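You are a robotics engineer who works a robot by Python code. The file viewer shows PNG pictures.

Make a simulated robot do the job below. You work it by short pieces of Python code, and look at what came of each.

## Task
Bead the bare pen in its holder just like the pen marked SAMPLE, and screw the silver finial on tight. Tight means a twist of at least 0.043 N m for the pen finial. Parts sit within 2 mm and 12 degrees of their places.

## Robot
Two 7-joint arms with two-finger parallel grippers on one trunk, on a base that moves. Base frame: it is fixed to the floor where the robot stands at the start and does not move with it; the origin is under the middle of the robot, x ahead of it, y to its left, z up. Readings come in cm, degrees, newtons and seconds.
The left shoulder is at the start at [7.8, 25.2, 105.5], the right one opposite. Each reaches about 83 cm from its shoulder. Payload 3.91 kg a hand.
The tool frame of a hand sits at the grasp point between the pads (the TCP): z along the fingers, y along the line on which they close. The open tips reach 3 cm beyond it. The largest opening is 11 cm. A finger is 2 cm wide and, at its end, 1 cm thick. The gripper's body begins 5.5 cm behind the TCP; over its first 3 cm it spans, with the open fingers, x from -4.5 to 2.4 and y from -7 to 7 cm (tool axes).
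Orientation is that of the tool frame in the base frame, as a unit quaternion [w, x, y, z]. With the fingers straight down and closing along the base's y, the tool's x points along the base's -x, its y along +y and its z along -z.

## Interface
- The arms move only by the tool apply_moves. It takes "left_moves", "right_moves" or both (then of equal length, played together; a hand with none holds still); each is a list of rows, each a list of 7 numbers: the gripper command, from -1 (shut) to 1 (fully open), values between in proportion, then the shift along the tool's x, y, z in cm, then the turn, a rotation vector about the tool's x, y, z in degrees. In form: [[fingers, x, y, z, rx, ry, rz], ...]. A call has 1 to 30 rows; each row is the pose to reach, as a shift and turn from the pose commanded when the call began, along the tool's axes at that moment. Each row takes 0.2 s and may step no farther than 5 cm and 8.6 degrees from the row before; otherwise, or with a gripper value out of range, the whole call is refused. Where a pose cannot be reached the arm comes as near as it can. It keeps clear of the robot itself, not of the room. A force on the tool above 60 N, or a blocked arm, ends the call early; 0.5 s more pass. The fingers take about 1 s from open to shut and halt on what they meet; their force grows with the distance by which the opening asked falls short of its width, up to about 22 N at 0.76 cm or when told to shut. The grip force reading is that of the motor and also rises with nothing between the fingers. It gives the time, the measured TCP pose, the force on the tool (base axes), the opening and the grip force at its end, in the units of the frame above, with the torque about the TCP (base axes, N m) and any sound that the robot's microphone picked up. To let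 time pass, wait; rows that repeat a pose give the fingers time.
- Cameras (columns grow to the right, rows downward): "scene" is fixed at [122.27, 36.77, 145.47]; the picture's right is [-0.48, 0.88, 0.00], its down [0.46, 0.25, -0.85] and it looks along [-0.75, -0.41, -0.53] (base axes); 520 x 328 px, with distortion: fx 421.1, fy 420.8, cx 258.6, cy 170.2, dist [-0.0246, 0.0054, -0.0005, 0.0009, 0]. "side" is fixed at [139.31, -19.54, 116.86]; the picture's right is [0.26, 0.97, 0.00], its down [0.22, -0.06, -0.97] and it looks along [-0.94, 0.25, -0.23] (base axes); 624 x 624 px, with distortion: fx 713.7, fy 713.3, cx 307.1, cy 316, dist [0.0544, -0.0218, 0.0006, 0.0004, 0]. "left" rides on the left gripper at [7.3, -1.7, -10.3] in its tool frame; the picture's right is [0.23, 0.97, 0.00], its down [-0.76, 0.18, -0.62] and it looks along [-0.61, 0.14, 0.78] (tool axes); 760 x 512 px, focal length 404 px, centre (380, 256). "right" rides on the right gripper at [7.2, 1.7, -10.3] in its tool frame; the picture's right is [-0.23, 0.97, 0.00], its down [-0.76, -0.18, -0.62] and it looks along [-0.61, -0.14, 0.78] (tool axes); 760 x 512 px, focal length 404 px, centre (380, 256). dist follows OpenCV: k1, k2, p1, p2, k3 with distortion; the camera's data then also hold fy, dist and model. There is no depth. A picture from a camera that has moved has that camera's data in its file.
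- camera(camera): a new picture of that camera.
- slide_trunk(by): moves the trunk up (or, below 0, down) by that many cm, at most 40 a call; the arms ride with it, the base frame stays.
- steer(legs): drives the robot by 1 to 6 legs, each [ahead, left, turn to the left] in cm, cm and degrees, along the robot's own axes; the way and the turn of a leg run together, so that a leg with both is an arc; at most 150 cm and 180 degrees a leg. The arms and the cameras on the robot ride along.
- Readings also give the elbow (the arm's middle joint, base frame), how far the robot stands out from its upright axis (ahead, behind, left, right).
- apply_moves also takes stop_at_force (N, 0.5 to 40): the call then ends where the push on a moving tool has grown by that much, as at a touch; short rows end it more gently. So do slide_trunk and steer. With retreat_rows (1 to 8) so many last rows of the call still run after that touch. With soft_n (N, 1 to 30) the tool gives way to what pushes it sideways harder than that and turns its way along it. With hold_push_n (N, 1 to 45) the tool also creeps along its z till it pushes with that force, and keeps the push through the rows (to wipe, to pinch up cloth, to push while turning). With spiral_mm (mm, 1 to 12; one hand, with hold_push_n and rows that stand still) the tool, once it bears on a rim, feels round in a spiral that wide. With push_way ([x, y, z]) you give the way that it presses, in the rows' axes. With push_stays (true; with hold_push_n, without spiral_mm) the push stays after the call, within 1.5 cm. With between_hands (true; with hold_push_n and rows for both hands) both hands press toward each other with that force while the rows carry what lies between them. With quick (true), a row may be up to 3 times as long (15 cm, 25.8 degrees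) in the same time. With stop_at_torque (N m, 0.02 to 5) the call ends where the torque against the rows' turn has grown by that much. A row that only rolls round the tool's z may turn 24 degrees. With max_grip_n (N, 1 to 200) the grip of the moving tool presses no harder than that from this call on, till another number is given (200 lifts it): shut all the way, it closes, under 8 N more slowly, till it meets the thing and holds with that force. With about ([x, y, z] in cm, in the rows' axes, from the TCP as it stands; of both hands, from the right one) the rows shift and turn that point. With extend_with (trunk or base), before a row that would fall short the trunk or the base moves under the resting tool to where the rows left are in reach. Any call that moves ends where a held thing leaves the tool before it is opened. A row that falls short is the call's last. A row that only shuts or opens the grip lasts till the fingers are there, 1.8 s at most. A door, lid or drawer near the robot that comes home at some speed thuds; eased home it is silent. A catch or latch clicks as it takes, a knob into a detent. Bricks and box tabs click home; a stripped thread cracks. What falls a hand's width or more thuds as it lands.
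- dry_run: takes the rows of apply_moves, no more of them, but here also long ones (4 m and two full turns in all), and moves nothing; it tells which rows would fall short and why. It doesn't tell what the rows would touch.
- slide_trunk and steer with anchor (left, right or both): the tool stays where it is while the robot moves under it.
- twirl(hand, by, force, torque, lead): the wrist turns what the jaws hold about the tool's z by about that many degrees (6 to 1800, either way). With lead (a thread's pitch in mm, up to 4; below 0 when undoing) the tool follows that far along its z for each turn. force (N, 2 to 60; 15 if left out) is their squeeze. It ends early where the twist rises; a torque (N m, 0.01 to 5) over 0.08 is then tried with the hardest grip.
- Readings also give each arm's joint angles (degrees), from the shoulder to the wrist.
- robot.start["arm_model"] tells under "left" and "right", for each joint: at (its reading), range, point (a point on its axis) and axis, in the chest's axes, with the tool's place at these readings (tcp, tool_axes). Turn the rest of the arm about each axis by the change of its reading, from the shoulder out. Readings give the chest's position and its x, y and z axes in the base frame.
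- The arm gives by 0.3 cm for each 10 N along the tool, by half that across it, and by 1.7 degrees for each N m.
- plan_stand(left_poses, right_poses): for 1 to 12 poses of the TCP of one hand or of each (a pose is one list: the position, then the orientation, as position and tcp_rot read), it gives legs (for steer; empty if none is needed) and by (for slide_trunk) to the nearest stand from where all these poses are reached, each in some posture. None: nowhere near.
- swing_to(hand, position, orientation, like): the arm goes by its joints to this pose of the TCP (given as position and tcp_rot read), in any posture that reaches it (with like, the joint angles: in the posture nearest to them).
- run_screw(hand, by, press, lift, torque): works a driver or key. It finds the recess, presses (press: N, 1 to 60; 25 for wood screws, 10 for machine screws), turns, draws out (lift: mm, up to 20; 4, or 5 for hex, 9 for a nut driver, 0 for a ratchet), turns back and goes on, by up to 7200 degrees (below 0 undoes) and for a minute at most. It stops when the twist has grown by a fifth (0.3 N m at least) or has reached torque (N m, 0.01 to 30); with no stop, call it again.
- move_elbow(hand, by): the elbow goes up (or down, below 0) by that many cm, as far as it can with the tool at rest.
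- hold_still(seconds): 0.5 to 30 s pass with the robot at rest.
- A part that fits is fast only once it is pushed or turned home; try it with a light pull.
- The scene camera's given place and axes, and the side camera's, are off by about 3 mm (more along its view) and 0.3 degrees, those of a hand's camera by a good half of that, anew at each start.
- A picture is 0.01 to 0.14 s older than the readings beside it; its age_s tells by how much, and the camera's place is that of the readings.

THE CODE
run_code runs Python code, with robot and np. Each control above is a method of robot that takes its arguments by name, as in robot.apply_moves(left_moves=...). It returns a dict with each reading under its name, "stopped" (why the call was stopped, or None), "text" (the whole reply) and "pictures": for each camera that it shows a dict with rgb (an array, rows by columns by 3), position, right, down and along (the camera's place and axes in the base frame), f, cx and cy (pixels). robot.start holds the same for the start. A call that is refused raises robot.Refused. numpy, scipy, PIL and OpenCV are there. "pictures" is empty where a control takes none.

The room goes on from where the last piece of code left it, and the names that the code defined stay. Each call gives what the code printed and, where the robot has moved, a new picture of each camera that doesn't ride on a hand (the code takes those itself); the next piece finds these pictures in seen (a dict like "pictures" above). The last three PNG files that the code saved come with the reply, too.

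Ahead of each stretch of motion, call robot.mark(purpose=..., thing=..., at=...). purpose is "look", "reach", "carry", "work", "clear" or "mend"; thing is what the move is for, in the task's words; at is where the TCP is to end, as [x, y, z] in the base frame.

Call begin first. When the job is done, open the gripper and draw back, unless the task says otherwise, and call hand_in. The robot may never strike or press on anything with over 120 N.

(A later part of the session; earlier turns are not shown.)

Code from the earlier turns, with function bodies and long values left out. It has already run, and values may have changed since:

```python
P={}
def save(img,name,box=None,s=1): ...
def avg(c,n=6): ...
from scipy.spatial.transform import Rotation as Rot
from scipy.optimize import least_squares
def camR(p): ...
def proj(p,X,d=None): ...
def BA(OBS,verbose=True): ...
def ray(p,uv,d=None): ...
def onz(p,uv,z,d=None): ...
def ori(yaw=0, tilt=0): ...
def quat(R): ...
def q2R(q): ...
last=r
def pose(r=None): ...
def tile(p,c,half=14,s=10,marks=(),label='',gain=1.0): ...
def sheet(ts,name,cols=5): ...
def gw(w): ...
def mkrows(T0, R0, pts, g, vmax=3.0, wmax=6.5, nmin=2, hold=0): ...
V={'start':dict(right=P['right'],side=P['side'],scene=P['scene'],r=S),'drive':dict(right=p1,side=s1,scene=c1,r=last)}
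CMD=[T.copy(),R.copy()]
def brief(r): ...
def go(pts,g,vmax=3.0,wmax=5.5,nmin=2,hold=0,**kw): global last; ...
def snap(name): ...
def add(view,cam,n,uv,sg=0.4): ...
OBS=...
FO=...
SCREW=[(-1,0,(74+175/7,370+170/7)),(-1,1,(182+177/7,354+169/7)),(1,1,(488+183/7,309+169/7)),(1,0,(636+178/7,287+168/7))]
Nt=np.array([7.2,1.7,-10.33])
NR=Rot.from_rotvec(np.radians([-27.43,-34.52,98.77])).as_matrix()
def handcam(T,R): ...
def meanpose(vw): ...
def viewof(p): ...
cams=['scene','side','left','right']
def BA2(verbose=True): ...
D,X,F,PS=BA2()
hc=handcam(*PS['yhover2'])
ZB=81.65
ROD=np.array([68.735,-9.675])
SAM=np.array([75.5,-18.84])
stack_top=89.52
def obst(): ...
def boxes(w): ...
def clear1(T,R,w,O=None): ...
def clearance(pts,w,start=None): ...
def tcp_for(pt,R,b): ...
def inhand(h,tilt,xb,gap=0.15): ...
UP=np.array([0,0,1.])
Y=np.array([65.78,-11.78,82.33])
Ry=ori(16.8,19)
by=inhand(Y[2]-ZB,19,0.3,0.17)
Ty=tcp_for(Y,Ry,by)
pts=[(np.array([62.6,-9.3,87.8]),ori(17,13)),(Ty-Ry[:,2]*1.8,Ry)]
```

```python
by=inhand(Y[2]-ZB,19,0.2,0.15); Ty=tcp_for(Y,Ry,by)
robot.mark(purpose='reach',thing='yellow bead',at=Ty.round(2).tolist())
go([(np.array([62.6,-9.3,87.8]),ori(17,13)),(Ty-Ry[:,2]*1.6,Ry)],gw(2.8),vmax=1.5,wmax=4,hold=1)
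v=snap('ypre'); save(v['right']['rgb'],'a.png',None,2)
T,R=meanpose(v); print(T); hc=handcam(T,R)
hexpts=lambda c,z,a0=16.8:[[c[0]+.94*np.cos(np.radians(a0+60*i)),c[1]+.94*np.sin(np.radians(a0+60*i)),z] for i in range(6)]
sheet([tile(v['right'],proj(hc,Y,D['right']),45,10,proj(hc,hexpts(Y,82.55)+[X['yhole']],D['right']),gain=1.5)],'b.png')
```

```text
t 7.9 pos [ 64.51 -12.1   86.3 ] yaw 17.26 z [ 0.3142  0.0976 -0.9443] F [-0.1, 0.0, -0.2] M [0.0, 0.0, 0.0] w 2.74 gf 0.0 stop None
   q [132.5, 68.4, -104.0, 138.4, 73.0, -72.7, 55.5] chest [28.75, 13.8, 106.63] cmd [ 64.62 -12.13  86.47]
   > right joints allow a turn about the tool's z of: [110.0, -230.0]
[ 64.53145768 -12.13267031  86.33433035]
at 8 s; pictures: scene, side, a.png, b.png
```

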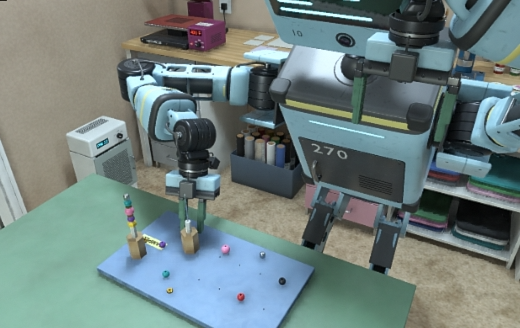

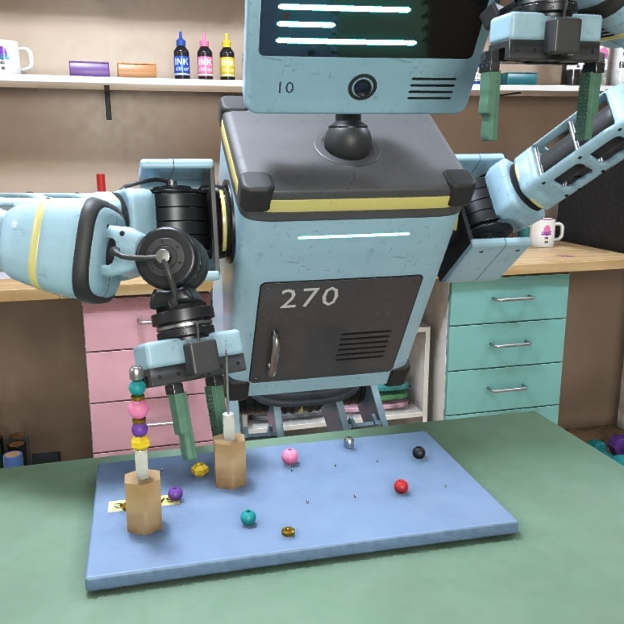

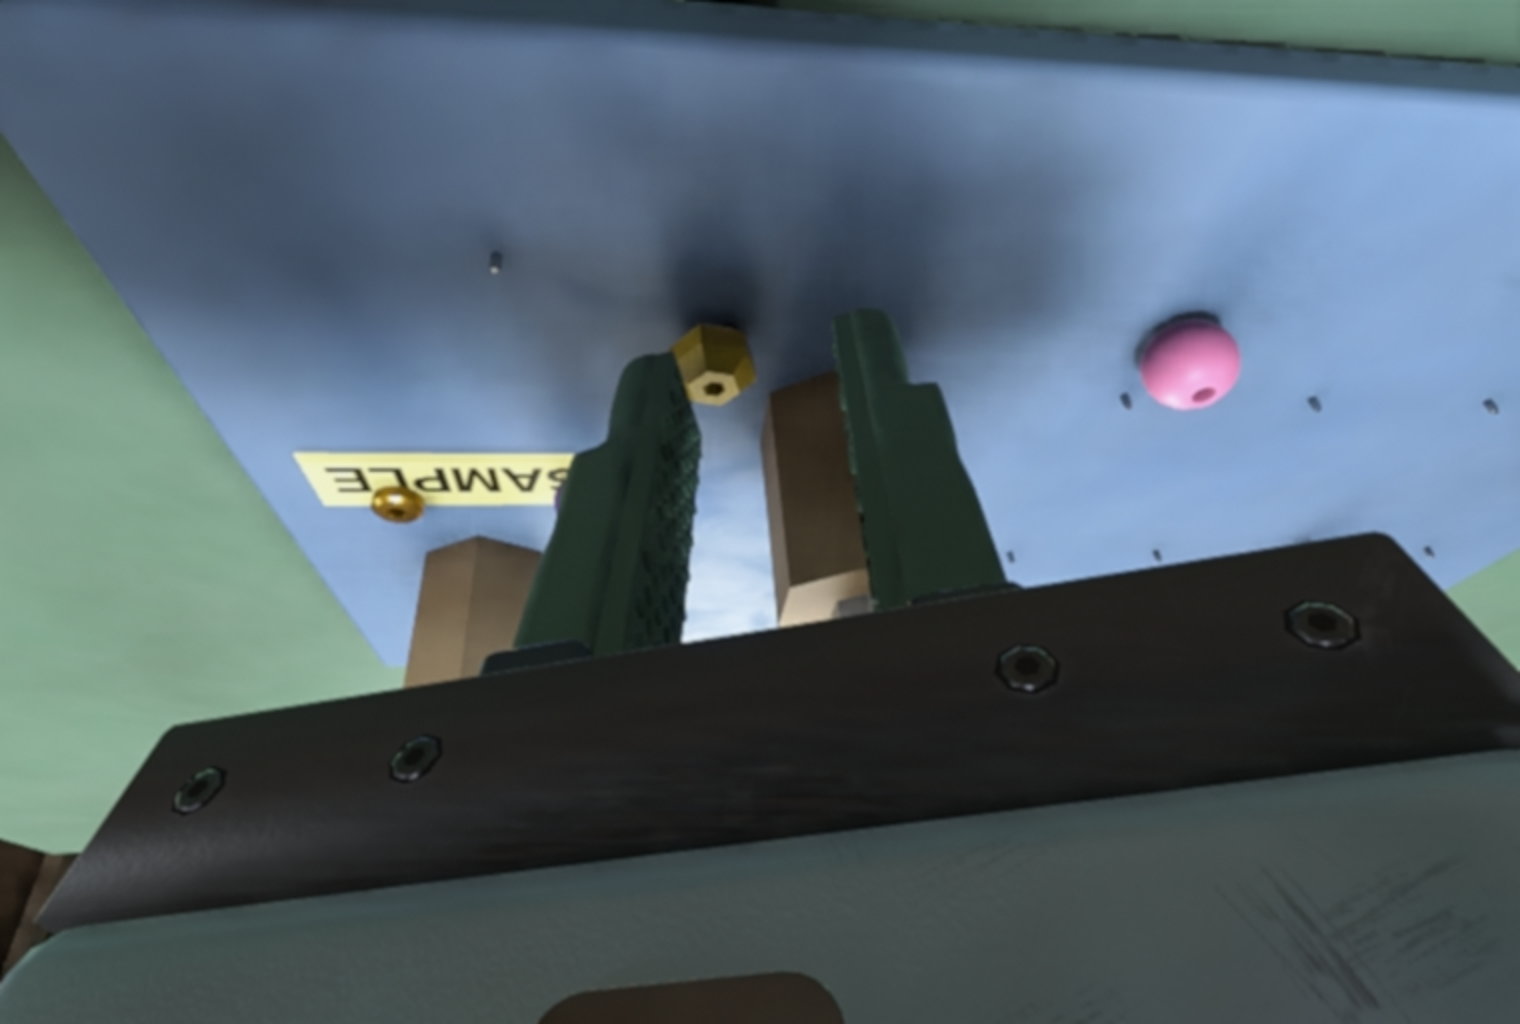

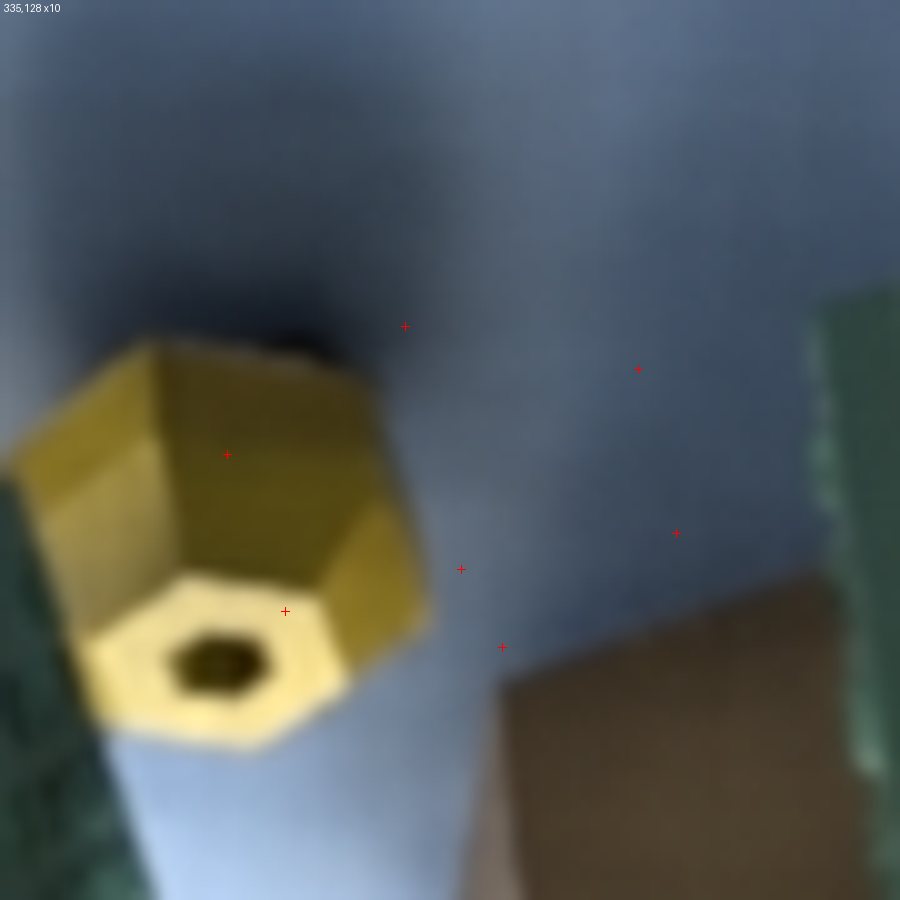

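```python
p3=v['right']; s3=v['side']
q=avg('right'); print('change',np.abs(q['rgb']-p3['rgb'])[150:215,330:390].mean())
ns=['pink','gold2','p1','p2','p3','p4','p5','p6','p7']
sheet([tile(p3,proj(hc,X[n],D['right']),32 if n=='pink' else 20,5 if n=='pink' else 8,marks=[proj(hc,X[n],D['right'])],label=n,gain=1.2) for n in ns]+[tile(s3,(200,469),10,16)],'a.png',4)
print(onz(hc,(335+22.0,128+66.4),82.97,D['right']))
```

```text
change 0.5087749287749288
[ 66.30779327 -12.71579028  82.97      ]
at 8 s; pictures: a.png
```

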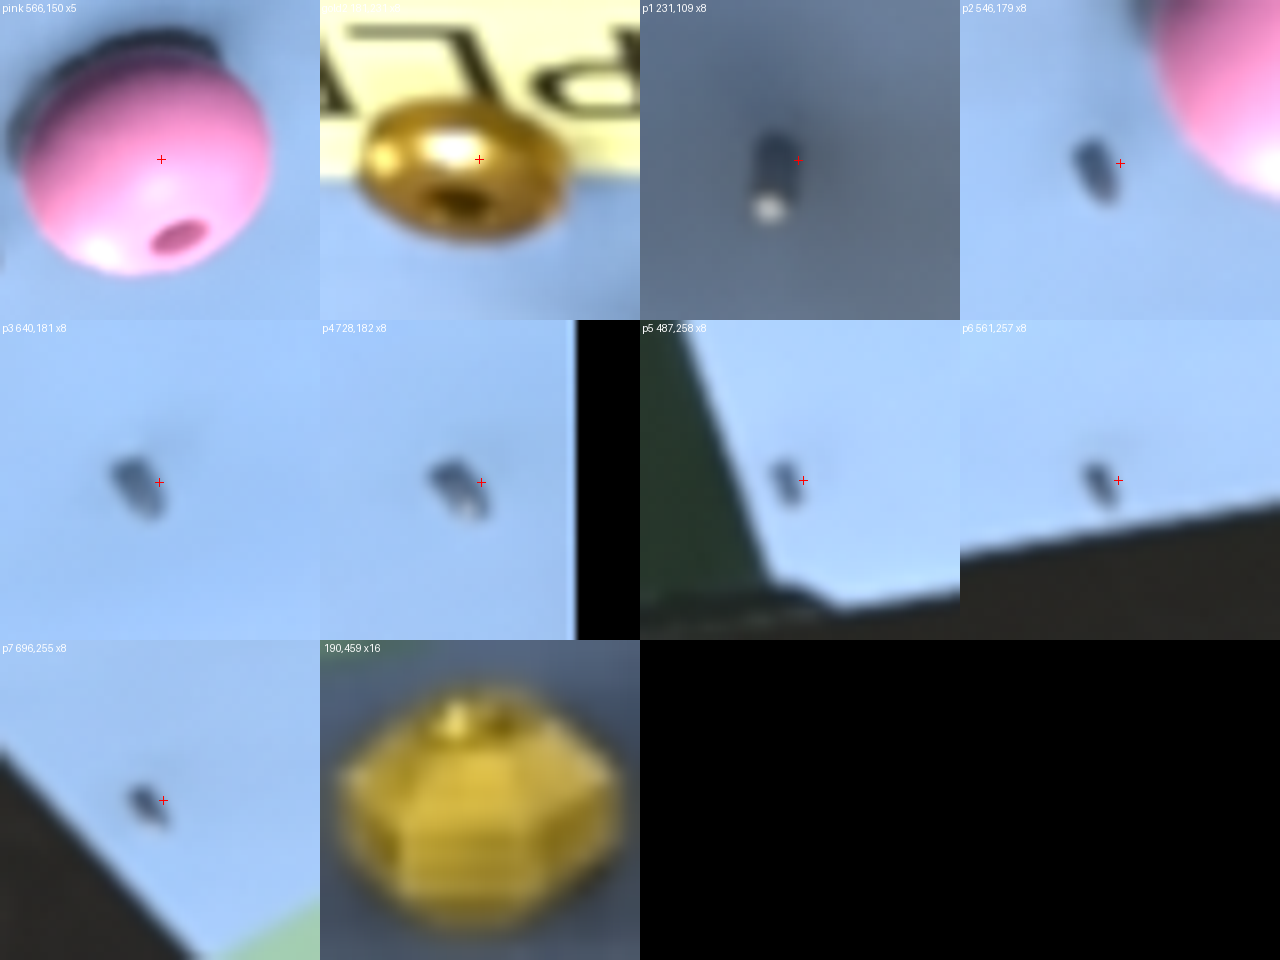

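```python
for n,uv in dict(pink=(566+146/5,150+161/5),gold2=(181+144/8,231+170/8),p1=(231+133/8,109+176/8),p2=(546+137/8,179+173/8),p3=(640+139/8,181+168/8),p4=(728+141/8,182+171/8),p5=(487+148/8,258+164/8),p6=(561+142/8,257+166/8),p7=(696+150/8,255+167/8)).items():
    if n=='gold2':
        c=np.round(proj(hc,X[n],D['right']))-20; uv=(c[0]+144/8,c[1]+170/8)
    add('ypre','right',n,uv,0.6)
add('ypre','right','yhole2',(357.0,194.4)); add('ypre','side','yhole2',(190+158/16,459+78/16),0.5)
D,X,F,PS=BA2()
hc=handcam(*PS['ypre'])
ring=np.array([onz(hc,(335+u/10,128+w/10),X['yhole2'][2],D['right']) for u,w in[(186,573),(320,597),(352,684),(252,754),(112,733),(85,646)]])
c=ring.mean(0); print(c.round(2),np.linalg.norm(ring-c,axis=1).round(2),(np.degrees(np.arctan2(*(ring-c)[:,[1,0]].T))%60).round(1))
print(PS['ypre'][0],CMD[0],np.degrees(Rot.from_matrix(PS['ypre'][1]@CMD[1].T).as_rotvec()))
```

```text
rms 0.43075757837914086 max 1.9801037108759565
F [-0.032  0.104 -0.004  0.002 -0.069  0.537  0.348  0.094] [0.008 0.012 0.07  0.028 0.048 0.041 0.025 0.076]
['drive', 'start', 'yhover2', 'ypre'] [[ 0.014  0.    -0.002  0.057 -0.036  0.006]
 [ 0.003 -0.006  0.018 -0.029 -0.06   0.016]
 [-0.003 -0.038 -0.004 -0.017  0.01  -0.006]
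 [-0.026  0.062 -0.012  0.007  0.019  0.003]]
scene [-0.218  0.118 -0.057 -0.253 -0.15   0.135] [0.151 0.153 0.157 0.102 0.095 0.096]
side [-0.092  0.054  0.094 -0.056 -0.087  0.159] [0.116 0.134 0.122 0.098 0.085 0.067]
left [-0.084  0.067 -0.078 -0.054 -0.074 -0.073] [0.085 0.088 0.107 0.083 0.082 0.077]
right [-0.118 -0.069 -0.223 -0.126  0.129 -0.033] [0.019 0.052 0.063 0.07  0.064 0.051]
black [68.3  12.25 82.35] [0.06 0.05 0.08]
c_fr [ 82.79 -23.82  81.66] [0.15 0.12 0.18]
c_rl [61.   16.26 81.52] [0.08 0.07 0.11]
c_rr [ 60.01 -23.32  81.58] [0.08 0.06 0.11]
finial [63.61  5.32 82.37] [0.05 0.04 0.08]
gold1 [80.65 -6.14 81.97] [0.06 0.04 0.08]
gold2 [ 71.77 -20.38  81.96] [0.07 0.04 0.09]
p1 [ 64.11 -16.6   81.88] [0.05 0.03 0.08]
p2 [67.94 -2.72 81.88] [0.05 0.04 0.08]
p3 [68.08  2.26 81.88] [0.05 0.04 0.08]
p4 [68.19  7.25 81.87] [0.05 0.04 0.08]
p5 [75.42 -2.9  81.89] [0.06 0.04 0.08]
p6 [75.54  2.08 81.89] [0.06 0.04 0.08]
p7 [75.78 12.05 81.86] [0.06 0.05 0.08]
pink [65.98 -2.48 82.56] [0.05 0.04 0.08]
purple [ 71.19 -15.67  82.37] [0.06 0.04 0.08]
red [75.71  7.05 82.37] [0.06 0.05 0.08]
sfin [ 75.52 -18.89  96.81] [0.1  0.04 0.08]
shoulder [68.75 -9.72 89.53] [0.05 0.03 0.08]
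spink [ 75.53 -18.89  93.37] [0.1  0.04 0.08]
spurple [ 75.53 -18.89  91.43] [0.1  0.04 0.09]
steal [ 75.52 -18.88  95.43] [0.1  0.04 0.08]
syellow [ 75.53 -18.86  90.11] [0.07 0.04 0.08]
teal [77.82 -9.36 82.35] [0.06 0.04 0.08]
tip [68.76 -9.71 96.49] [0.05 0.03 0.07]
yellow [62.31 -5.63 82.37] [0.11 0.05 0.1 ]
yhole [ 65.78 -11.84  82.98] [0.06 0.04 0.09]
yhole2 [ 66.24 -12.65  83.  ] [0.07 0.03 0.09]
[ 66.25 -12.67  83.  ] [0.56 0.56 0.55 0.56 0.58 0.54] [15.  16.3 18.6 16.5 14.5 17.5]
[ 64.50526025 -12.07073781  86.32198864] [ 64.61618875 -12.13137533  86.4749536 ] [ 0.03060004 -0.17138127  0.41157387]
at 8 s; pictures: none, as the robot has not moved
```

```python
ZB=81.66; ROD=np.array([68.755,-9.715]); SAM=np.array([75.53,-18.88])
CMD[0],CMD[1]=PS['ypre'][0].copy(),PS['ypre'][1].copy()
Y=np.array([66.245,-12.66,82.33]); Ry=ori(16.6,19); by=inhand(Y[2]-ZB,19,0.3,0.15); Ty=tcp_for(Y,Ry,by)
print(clear1(Ty,Ry,2.8))
robot.mark(purpose='reach',thing='yellow bead',at=Ty.round(2).tolist())
go([(Ty-Ry[:,2]*1.1,Ry),(Ty,Ry)],gw(2.8),vmax=0.7)
def grip(g,**kw):
    global last
    last=robot.apply_moves(right_moves=[[g,0,0,0,0,0,0]],**kw); brief(last); return last
v=snap('yat'); T,R=meanpose(v); hc=handcam(T,R); print(T,R.T@(Y-T))
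t1=tile(v['right'],proj(hc,Y,D['right']),55,6,proj(hc,hexpts(Y,82.55,16.6)+[X['yhole2']],D['right']),gain=1.5)
sheet([t1],'a.png')
```

```text
{'f+': 0.12, 'f-': 2.22, 'F+': 1.07, 'F-': 2.7, 'body': 3.05, 'box': 1.35, 'wrist': 3.58, 'cam': 8.58}
t 9.2 pos [ 65.95 -12.94  84.97] yaw 16.09 z [ 0.3141  0.0902 -0.9451] F [0.5, 0.4, 0.5] M [0.03, 0.01, -0.03] w 2.74 gf 0.2 stop None
   q [130.4, 68.2, -104.5, 135.4, 71.3, -71.1, 54.2] chest [28.77, 13.82, 106.63] cmd [ 65.68 -12.83  84.97]
   > right joints allow a turn about the tool's z of: [120.0, -230.0]
[ 65.96488618 -12.93505679  84.98080266] [0.54125446 0.18689072 2.61782165]
at 9 s; pictures: scene, side, a.png
```

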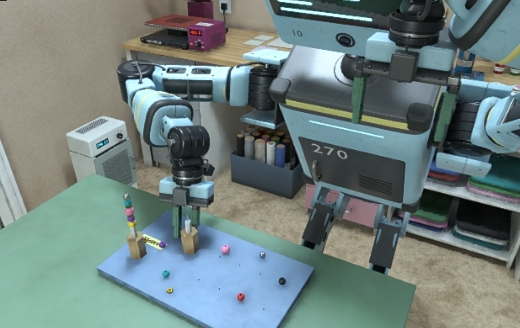

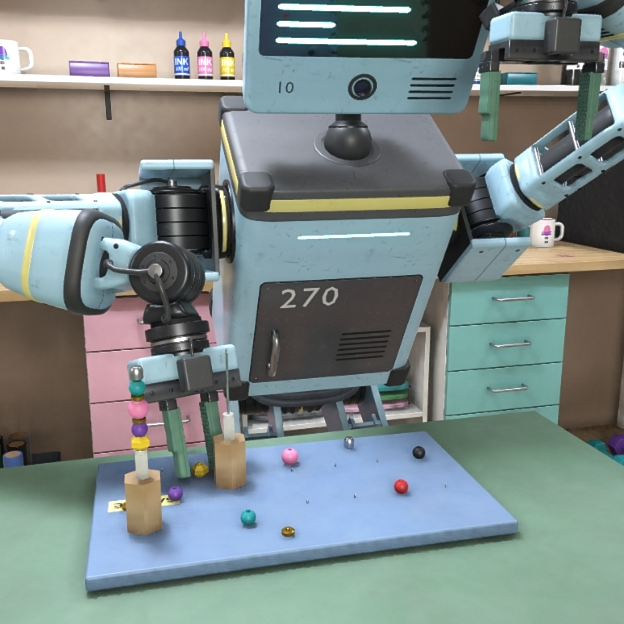

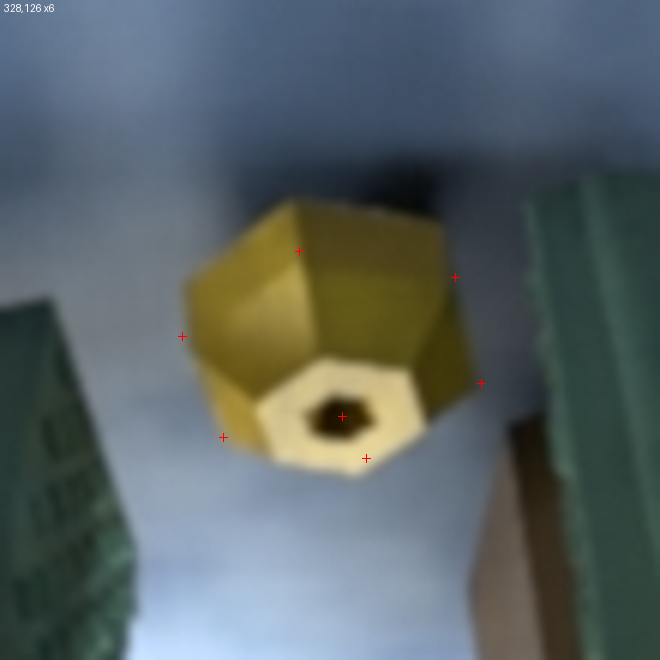

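```python
grip(-1)
v=snap('ygrip'); T,R=meanpose(v); hc=handcam(T,R)
t1=tile(v['right'],(383,181),55,6,gain=1.5)
if 1.2<last['right_gripper_width']<1.9:
    CMD[0]=CMD[0]+np.array([0.13,-0.07,0.05])
    by=np.array([0.52,0,2.62]); Rp=ori(2,19)
    Th=tcp_for(np.r_[ROD,96.49+0.9+0.67],Rp,by)
    pts=[(CMD[0]+np.array([-0.7,-0.3,3.5]),Ry),(np.array([65.2,-12.0,97.5]),ori(7,19)),(Th+np.array([-1.2,-0.7,0.9]),Rp),(Th,Rp)]
    print(clearance(pts,1.6))
    robot.mark(purpose='carry',thing='yellow bead',at=tcp_for(np.r_[ROD,90.2],Rp,by).round(2).tolist())
    go(pts,-1,vmax=2,hold=1)
    v=snap('yh'); T,R=meanpose(v); hc=handcam(T,R); print(T)
    sheet([t1,tile(v['right'],(383,171),55,6,proj(hc,[X['tip'],X['tip']-UP],D['right']),gain=1.2),tile(v['side'],proj(v['side'],X['tip']+UP,D['side']),27,12,[proj(v['side'],X['tip'],D['side'])]),tile(v['scene'],proj(v['scene'],X['tip']+UP,D['scene']),16,20)],'a.png',2)
```

```text
t 10.0 pos [ 65.95 -12.94  84.98] yaw 16.09 z [ 0.3141  0.0902 -0.9451] F [0.3, -0.7, 1.2] M [-0.02, -0.01, 0.01] w 1.53 gf 22.4 stop None
   q [130.4, 68.2, -104.5, 135.4, 71.3, -71.1, 54.2] chest [28.77, 13.82, 106.63] cmd [ 65.68 -12.83  84.97]
   > right joints allow a turn about the tool's z of: [120.0, -230.0]
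{'f+': (0.11, 0), 'f-': (1.33, 29), 'F+': (1.04, 0), 'F-': (2.31, 0), 'body': (3.12, 0), 'box': (1.37, 0), 'wrist': (3.55, 0), 'cam': (8.65, 0)}
t 13.0 pos [ 68.35  -9.65 100.64] yaw 1.75 z [ 0.3235  0.0108 -0.9462] F [-0.7, 0.0, 0.1] M [0.01, -0.03, -0.01] w 1.53 gf 21.9 stop None
   q [149.4, 56.2, -95.2, 126.0, 94.5, -87.8, 67.6] chest [28.72, 13.7, 106.68] cmd [ 68.39  -9.73 100.71]
   > right joints allow a turn about the tool's z of: [100.0, -240.0]
[ 68.3401779   -9.67822313 100.62204487]
at 13 s; pictures: scene, side, a.png
```

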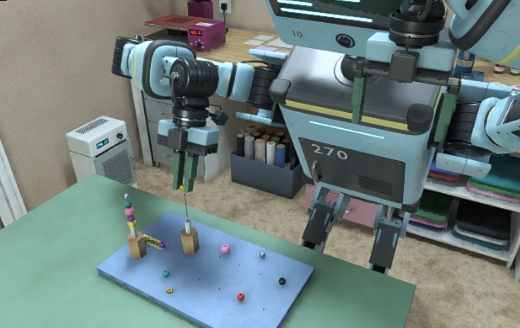

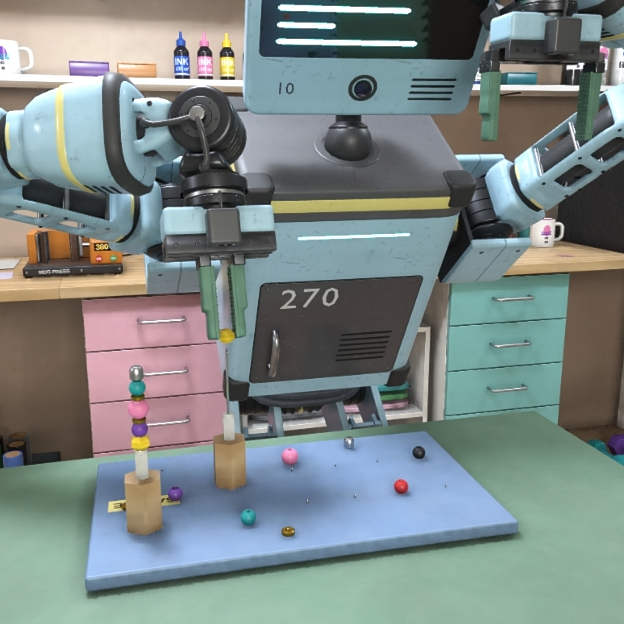

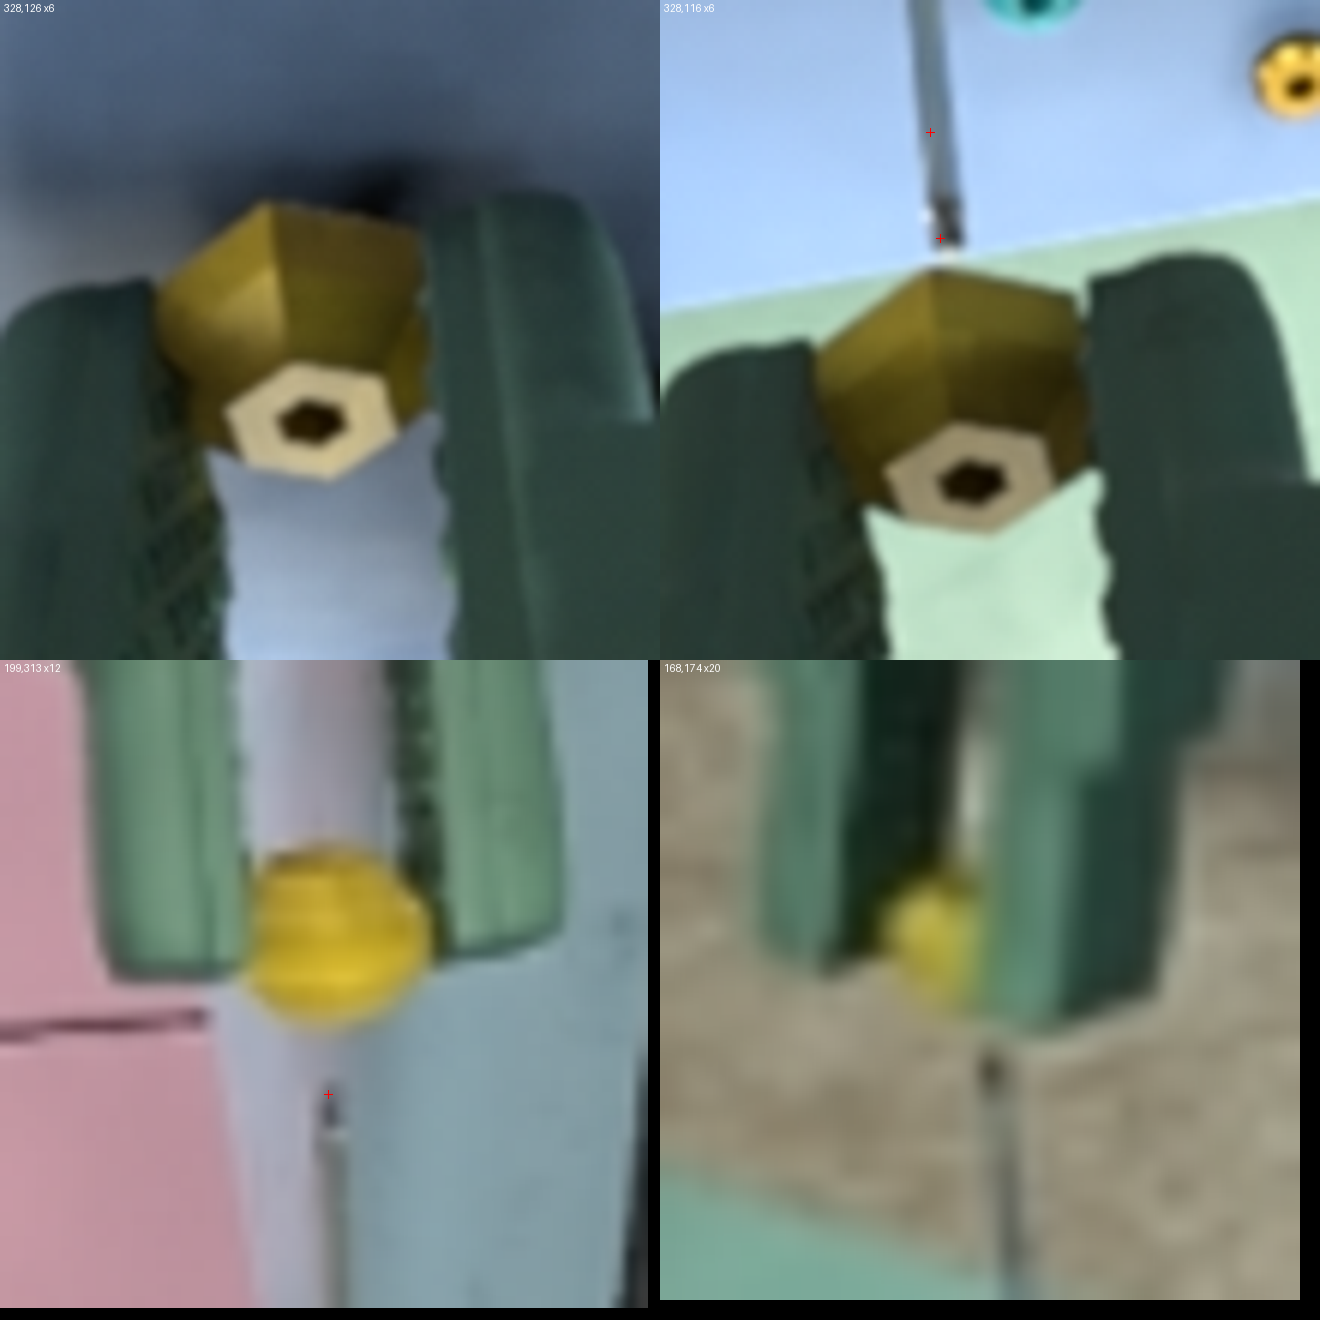

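```python
p4=v['right']; save(p4['rgb'],'a.png',None,2)
ns=['tip','shoulder','purple','gold2','teal','gold1','spink','steal','sfin','p5','p6','red']
sheet([tile(p4,proj(hc,X[n],D['right']),20,8,marks=[proj(hc,X[n],D['right'])],label=n,gain=1.0) for n in ns],'b.png',4)
```

```text
at 13 s; pictures: a.png, b.png
```

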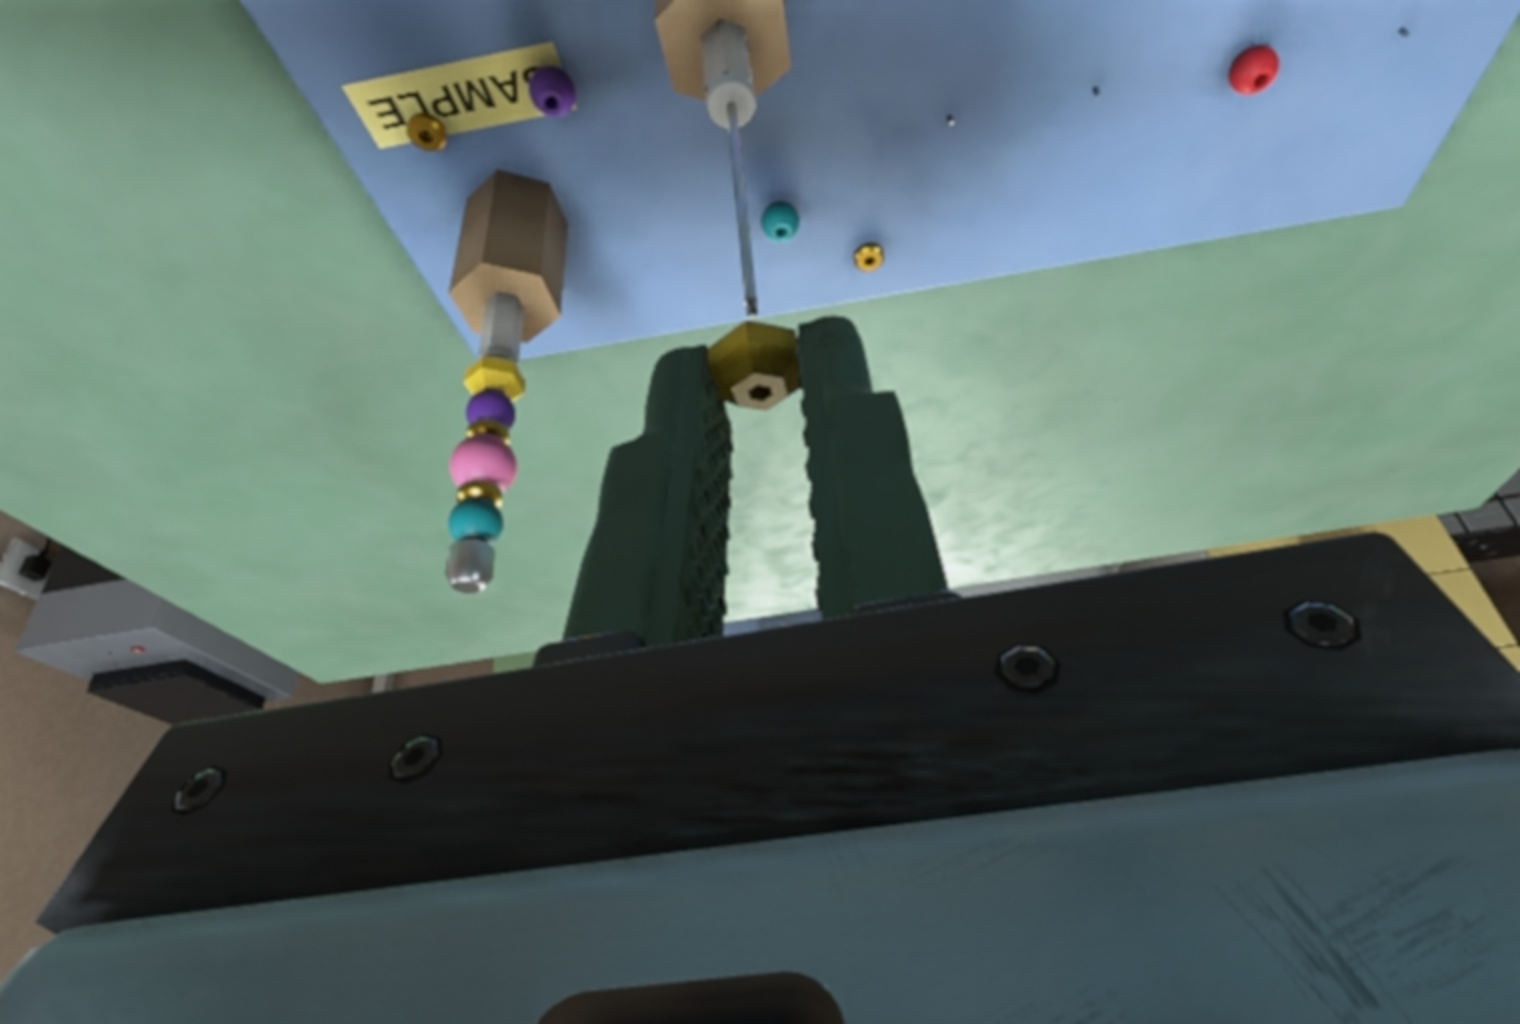

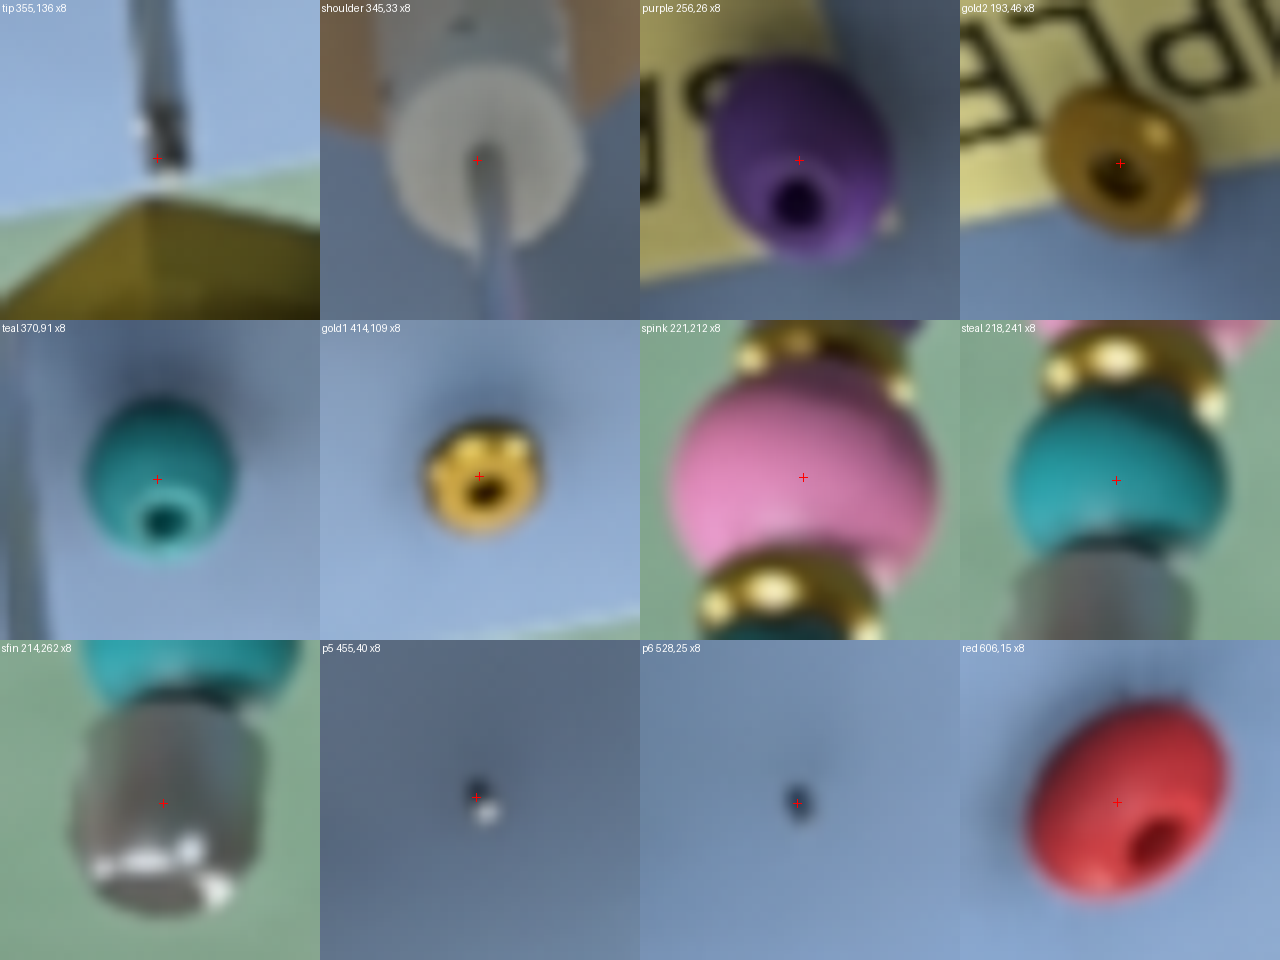

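```python
OBS=[o for o in OBS if not(o[2]=='tip' and o[0]=='side')]
for n,uv in dict(tip=(355+167/8,136+181/8),neck=(355+162/8,136+118/8),shoulder=(345+166/8,33+158/8),purple=(256+161/8,26+160/8),gold2=(193+162/8,46+161/8),teal=(370+161/8,91+160/8),gold1=(414+163/8,109+157/8),spink=(221+164/8,212+162/8),steal=(218+158/8,241+161/8),sfin=(214+168/8,262+165/8),p5=(455+162/8,40+161/8),p6=(528+159/8,25+164/8),red=(606+168/8,15+160/8)).items(): add('yh','right',n,uv,0.5)
add('yh','side','tip',(199+329/12,313+424/12),0.3); add('yh','side','neck',(199+331/12,313+470/12),0.3)
D,X,F,PS=BA2()
T,R=PS['yh']; hc=handcam(T,R)
def tri(obs,x0):
    # obs: (cam dict, D, offset, uv, sigma)
    s=least_squares(lambda x:np.concatenate([(proj(p,x+off,d)-uv)/sg for p,d,off,uv,sg in obs]),x0); return s.x,s.fun
B,rs=tri([(hc,D['right'],UP*0.67,(380,196.5),.4),(P['side'],D['side'],0,(199+328/12,313+277/12),.3)],X['tip']+UP)
print('bead',B,rs,R.T@(B-T),'off',B-X['tip'],'T',T,T-CMD[0])
print(onz(hc,(380,196.5),83.0+T[2]-84.98,D['right']))
```

```text
rms 0.46209213257139997 max 2.6700825384793347
F [-0.032  0.104 -0.009  0.004 -0.06   0.534  0.346  0.09 ] [0.008 0.011 0.067 0.027 0.047 0.04  0.024 0.073]
['drive', 'start', 'yh', 'yhover2', 'ypre'] [[ 0.018  0.003  0.005  0.062 -0.01   0.008]
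 [ 0.005 -0.002  0.028 -0.028 -0.039  0.015]
 [-0.011 -0.022 -0.035 -0.013 -0.057  0.009]
 [-0.002 -0.033  0.003 -0.012  0.008 -0.007]
 [-0.021  0.07  -0.004  0.012  0.018  0.001]]
scene [-0.209  0.093 -0.069 -0.259 -0.149  0.136] [0.149 0.152 0.149 0.101 0.095 0.089]
side [-0.09   0.038  0.1   -0.056 -0.083  0.151] [0.11  0.129 0.12  0.095 0.081 0.065]
left [-0.079  0.073 -0.09  -0.06  -0.071 -0.077] [0.085 0.087 0.105 0.082 0.082 0.076]
right [-0.123 -0.076 -0.228 -0.158  0.145 -0.032] [0.019 0.05  0.059 0.068 0.062 0.05 ]
black [68.3  12.26 82.37] [0.06 0.05 0.08]
c_fr [ 82.79 -23.8   81.69] [0.15 0.12 0.17]
c_rl [61.   16.27 81.54] [0.08 0.07 0.11]
c_rr [ 60.01 -23.31  81.6 ] [0.08 0.06 0.11]
finial [63.61  5.33 82.39] [0.05 0.04 0.08]
gold1 [80.66 -6.13 82.  ] [0.06 0.04 0.08]
gold2 [ 71.76 -20.36  81.98] [0.06 0.04 0.09]
neck [68.75 -9.7  96.19] [0.05 0.03 0.07]
p1 [ 64.11 -16.59  81.9 ] [0.05 0.03 0.08]
p2 [67.94 -2.71 81.9 ] [0.05 0.03 0.08]
p3 [68.08  2.27 81.9 ] [0.05 0.04 0.08]
p4 [68.19  7.26 81.89] [0.05 0.04 0.08]
p5 [75.43 -2.89 81.91] [0.06 0.03 0.08]
p6 [75.54  2.09 81.9 ] [0.06 0.04 0.08]
p7 [75.78 12.06 81.88] [0.06 0.04 0.08]
pink [65.98 -2.47 82.58] [0.05 0.03 0.08]
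purple [ 71.19 -15.66  82.38] [0.05 0.03 0.08]
red [75.69  7.07 82.38] [0.06 0.04 0.08]
sfin [ 75.51 -18.87  96.82] [0.06 0.03 0.07]
shoulder [68.74 -9.7  89.54] [0.05 0.03 0.07]
spink [ 75.52 -18.89  93.39] [0.06 0.03 0.07]
spurple [ 75.52 -18.88  91.45] [0.1  0.04 0.08]
steal [ 75.5  -18.87  95.44] [0.06 0.03 0.07]
syellow [ 75.54 -18.85  90.13] [0.06 0.04 0.07]
teal [77.82 -9.35 82.37] [0.06 0.04 0.08]
tip [68.77 -9.71 96.57] [0.05 0.03 0.07]
yellow [62.31 -5.62 82.38] [0.11 0.04 0.1 ]
yhole [ 65.78 -11.83  83.  ] [0.06 0.04 0.08]
yhole2 [ 66.23 -12.65  83.02] [0.07 0.03 0.08]
bead [68.71507903 -9.68156407 97.89250219] [ 0.23211241 -0.01728216 -0.49967752  0.02478561] [0.50941957 0.00625473 2.67366135] off [-0.05232176  0.02740174  1.32391084] T [ 68.32964858  -9.70027154 100.58677497] [-0.06425262  0.0273383  -0.11977914]
[68.66405803 -9.67881269 98.60677497]
at 13 s; pictures: none, as the robot has not moved
```

```python
ROD=np.array([68.757,-9.705]); ZT=96.57; ZS=89.54; ZB=81.68
from scipy.ndimage import map_coordinates, gaussian_filter
def patch(img,cam,d,Xp,e1,e2,rad,n=25,sh=(0,0)):
    g=np.linspace(-rad,rad,n); a,b=np.meshgrid(g,g); m=(a*a+b*b<=rad*rad).ravel()
    uv=proj(cam,Xp+a.ravel()[m,None]*e1+b.ravel()[m,None]*e2,d)+np.array(sh)
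    return np.stack([map_coordinates(img[...,k],[uv[:,1]-.5,uv[:,0]-.5],order=1,mode='nearest') for k in range(3)],1),uv
from scipy.optimize import minimize
RAD=dict(shoulder=.7,purple=.95,teal=.95,red=.95,pink=1.15,gold1=.8,gold2=.8,spink=1.15,steal=.95,sfin=.9,syellow=1.1,neck=.25,finial=.95)
def match(vw,hc,ref,n):
    rc=handcam(*PS[ref]); Xp=X[n]; w=Xp-rc['position']; w/=np.linalg.norm(w)
    e1=np.cross(w,UP); e1/=np.linalg.norm(e1); e2=np.cross(w,e1); rad=RAD.get(n,.45)
    A,uv=patch(V[ref]['right']['rgb'],rc,D['right'],Xp,e1,e2,rad); A=A-A.mean(0); A/=np.linalg.norm(A)
    _,uv=patch(vw['right']['rgb'],hc,D['right'],Xp,e1,e2,rad)
    if uv.min()<1 or uv[:,0].max()>759 or uv[:,1].max()>400: return None,0
    img=vw['right']['rgb']; x0,y0=np.maximum(uv.min(0).astype(int)-12,0); x1,y1=uv.max(0).astype(int)+12; sub=img[y0:y1,x0:x1]
    def f(sh):
        Bm=np.stack([map_coordinates(sub[...,k],[uv[:,1]-.5+sh[1]-y0,uv[:,0]-.5+sh[0]-x0],order=1,mode='nearest') for k in range(3)],1); Bm=Bm-Bm.mean(0)
        return -(A*Bm).sum()/(np.linalg.norm(Bm)+1e-6)
    b=min(((f((i,j)),i,j) for i in range(-5,6) for j in range(-5,6)))
    s=minimize(f,b[1:],method='Nelder-Mead',options=dict(xatol=.02,fatol=1e-6,initial_simplex=[b[1:],(b[1]+.5,b[2]),(b[1],b[2]+.5)]))
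    return proj(hc,Xp,D['right'])+s.x,-s.fun
def locate(name,feats,ref='yh',thr=0.85,verbose=True):
    vw=V[name]; T,R=meanpose(vw); hc=handcam(T,R); ob=[]
    for n in feats:
        rf=ref
        if isinstance(n,tuple): n,rf=n
        uv,sc=match(vw,hc,rf,n)
        if sc>thr: ob.append((n,uv,sc))
    def pz(x): return T+x[:3],Rot.from_rotvec(np.radians(x[3:])).as_matrix()@R
    def res(x):
        h=handcam(*pz(x)); r=[x/np.array([.045]*3+[.08]*3)]
        for n,uv,_ in ob: r.append((proj(h,X[n],D['right'])-uv)/0.3)
        return np.concatenate(r)
    s=least_squares(res,np.zeros(6),loss='soft_l1',f_scale=1.5); PS[name]=pz(s.x)
    if verbose: print('locate',[(n,round(sc,2)) for n,_,sc in ob],'res',(s.fun[6:]*.3).round(1),'d',s.x.round(3),'T',PS[name][0].round(3),'T-cmd',(PS[name][0]-CMD[0]).round(3))
    return PS[name]
def look(name,extra=()):
    v=V[name]; hc=handcam(*PS.get(name,meanpose(v)))
    sheet([tile(v['right'],(383,165),65,5,proj(hc,[X['tip'],X['tip']-UP],D['right']),gain=1.3),tile(v['side'],proj(v['side'],X['tip']-0*UP,D['side']),27,12,[proj(v['side'],X['tip'],D['side'])])]+list(extra),'a.png',2)
HF=['shoulder','purple','gold2','teal','gold1','spink','steal','sfin','syellow','p5','p6','red']
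by=np.array([0.52,0.005,2.655])
T,R=PS['yh']; dl=np.r_[ROD,ZT+0.67+0.14]-(T+R@by); print(dl)
go([(CMD[0]+dl,CMD[1])],-1,nmin=3)
snap('yh2'); T,R=locate('yh2',HF); print('off',T+R@by-np.r_[ROD,ZT+.67]); look('yh2')
```

```text
[ 0.05793924 -0.02169045 -0.52671957]
t 13.9 pos [ 68.56  -9.63 100.06] yaw 1.75 z [ 0.3235  0.0108 -0.9462] F [-1.0, 0.3, 0.6] M [0.0, -0.02, -0.02] w 1.53 gf 21.6 stop None
   q [148.8, 56.2, -95.5, 126.0, 93.8, -87.4, 67.6] chest [28.72, 13.7, 106.68] cmd [ 68.45  -9.75 100.18]
   > right joints allow a turn about the tool's z of: [100.0, -240.0]
locate [('shoulder', np.float64(0.97)), ('purple', np.float64(1.0)), ('gold2', np.float64(0.99)), ('teal', np.float64(0.99)), ('gold1', np.float64(0.99)), ('spink', np.float64(0.99)), ('steal', np.float64(0.99)), ('sfin', np.float64(0.98)), ('syellow', np.float64(1.0)), ('p6', np.float64(0.99)), ('red', np.float64(1.0))] res [ 0.1 -0.2  0.1  0.1  0.1  0.1 -0.1  0.  -0.   0.  -0.1 -0.1 -0.1 -0.
  0.1  0.1 -0.1  0.  -0.  -0.1  0.   0.1] d [-0.037 -0.002  0.01  -0.011 -0.026 -0.023] T [ 68.524  -9.759 100.135] T-cmd [ 0.073 -0.009 -0.045]
off [ 0.13770383 -0.03583753  0.21513321]
at 14 s; pictures: scene, side, a.png
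```

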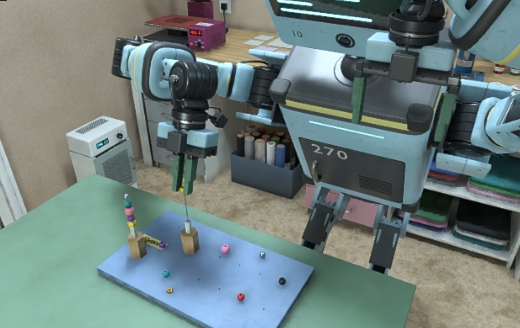

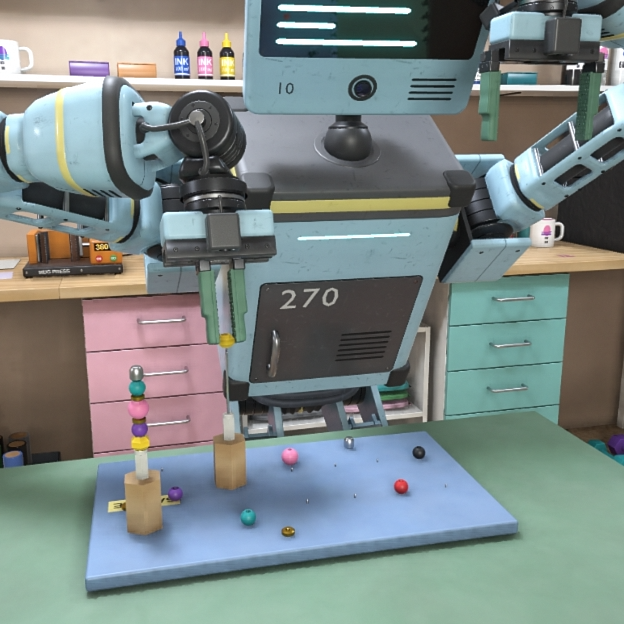

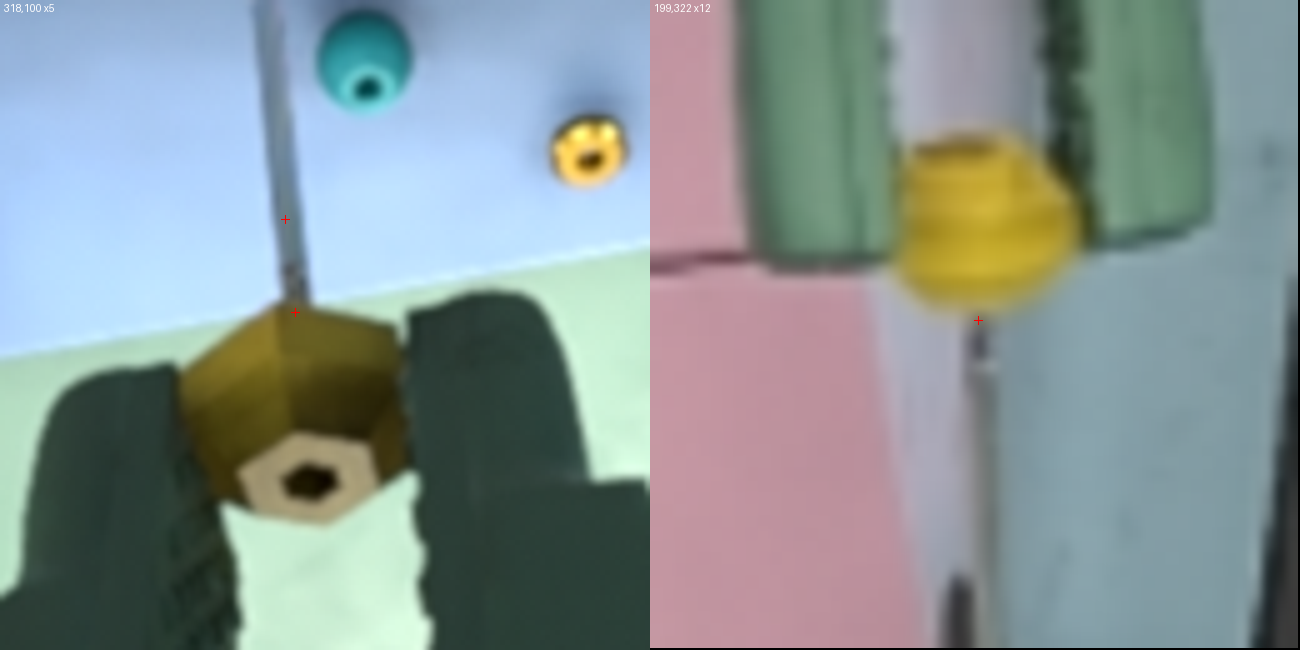

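```python
go([(CMD[0]+np.array([-0.13,0.035,-0.13]),CMD[1])],-1,nmin=2)
snap('yh3'); T,R=locate('yh3',HF); print('off',T+R@by-np.r_[ROD,ZT+.67]); look('yh3')
```

```text
t 14.5 pos [ 68.4   -9.61 100.05] yaw 1.85 z [ 0.3236  0.0092 -0.9462] F [-0.3, 0.0, -0.8] M [-0.02, 0.02, -0.02] w 1.53 gf 22.2 stop None
   q [148.7, 56.3, -95.5, 126.4, 93.7, -87.4, 67.9] chest [28.71, 13.7, 106.68] cmd [ 68.32  -9.71 100.05]
   > right joints allow a turn about the tool's z of: [100.0, -240.0]
locate [('shoulder', np.float64(0.95)), ('purple', np.float64(0.99)), ('gold2', np.float64(0.99)), ('teal', np.float64(0.99)), ('gold1', np.float64(0.99)), ('spink', np.float64(0.99)), ('steal', np.float64(0.99)), ('sfin', np.float64(0.99)), ('syellow', np.float64(0.99)), ('p6', np.float64(0.99)), ('red', np.float64(1.0))] res [ 0.1  0.2  0.1  0.2  0.1  0.  -0.   0.1 -0.   0.  -0.2 -0.2 -0.1 -0.1
 -0.  -0.  -0.1 -0.1 -0.1 -0.1  0.1  0. ] d [ 0.01  -0.058 -0.032  0.069 -0.038 -0.073] T [ 68.393  -9.692 100.046] T-cmd [ 0.071  0.022 -0.004]
off [0.00723269 0.02830704 0.12597928]
at 15 s; pictures: scene, side, a.png
```

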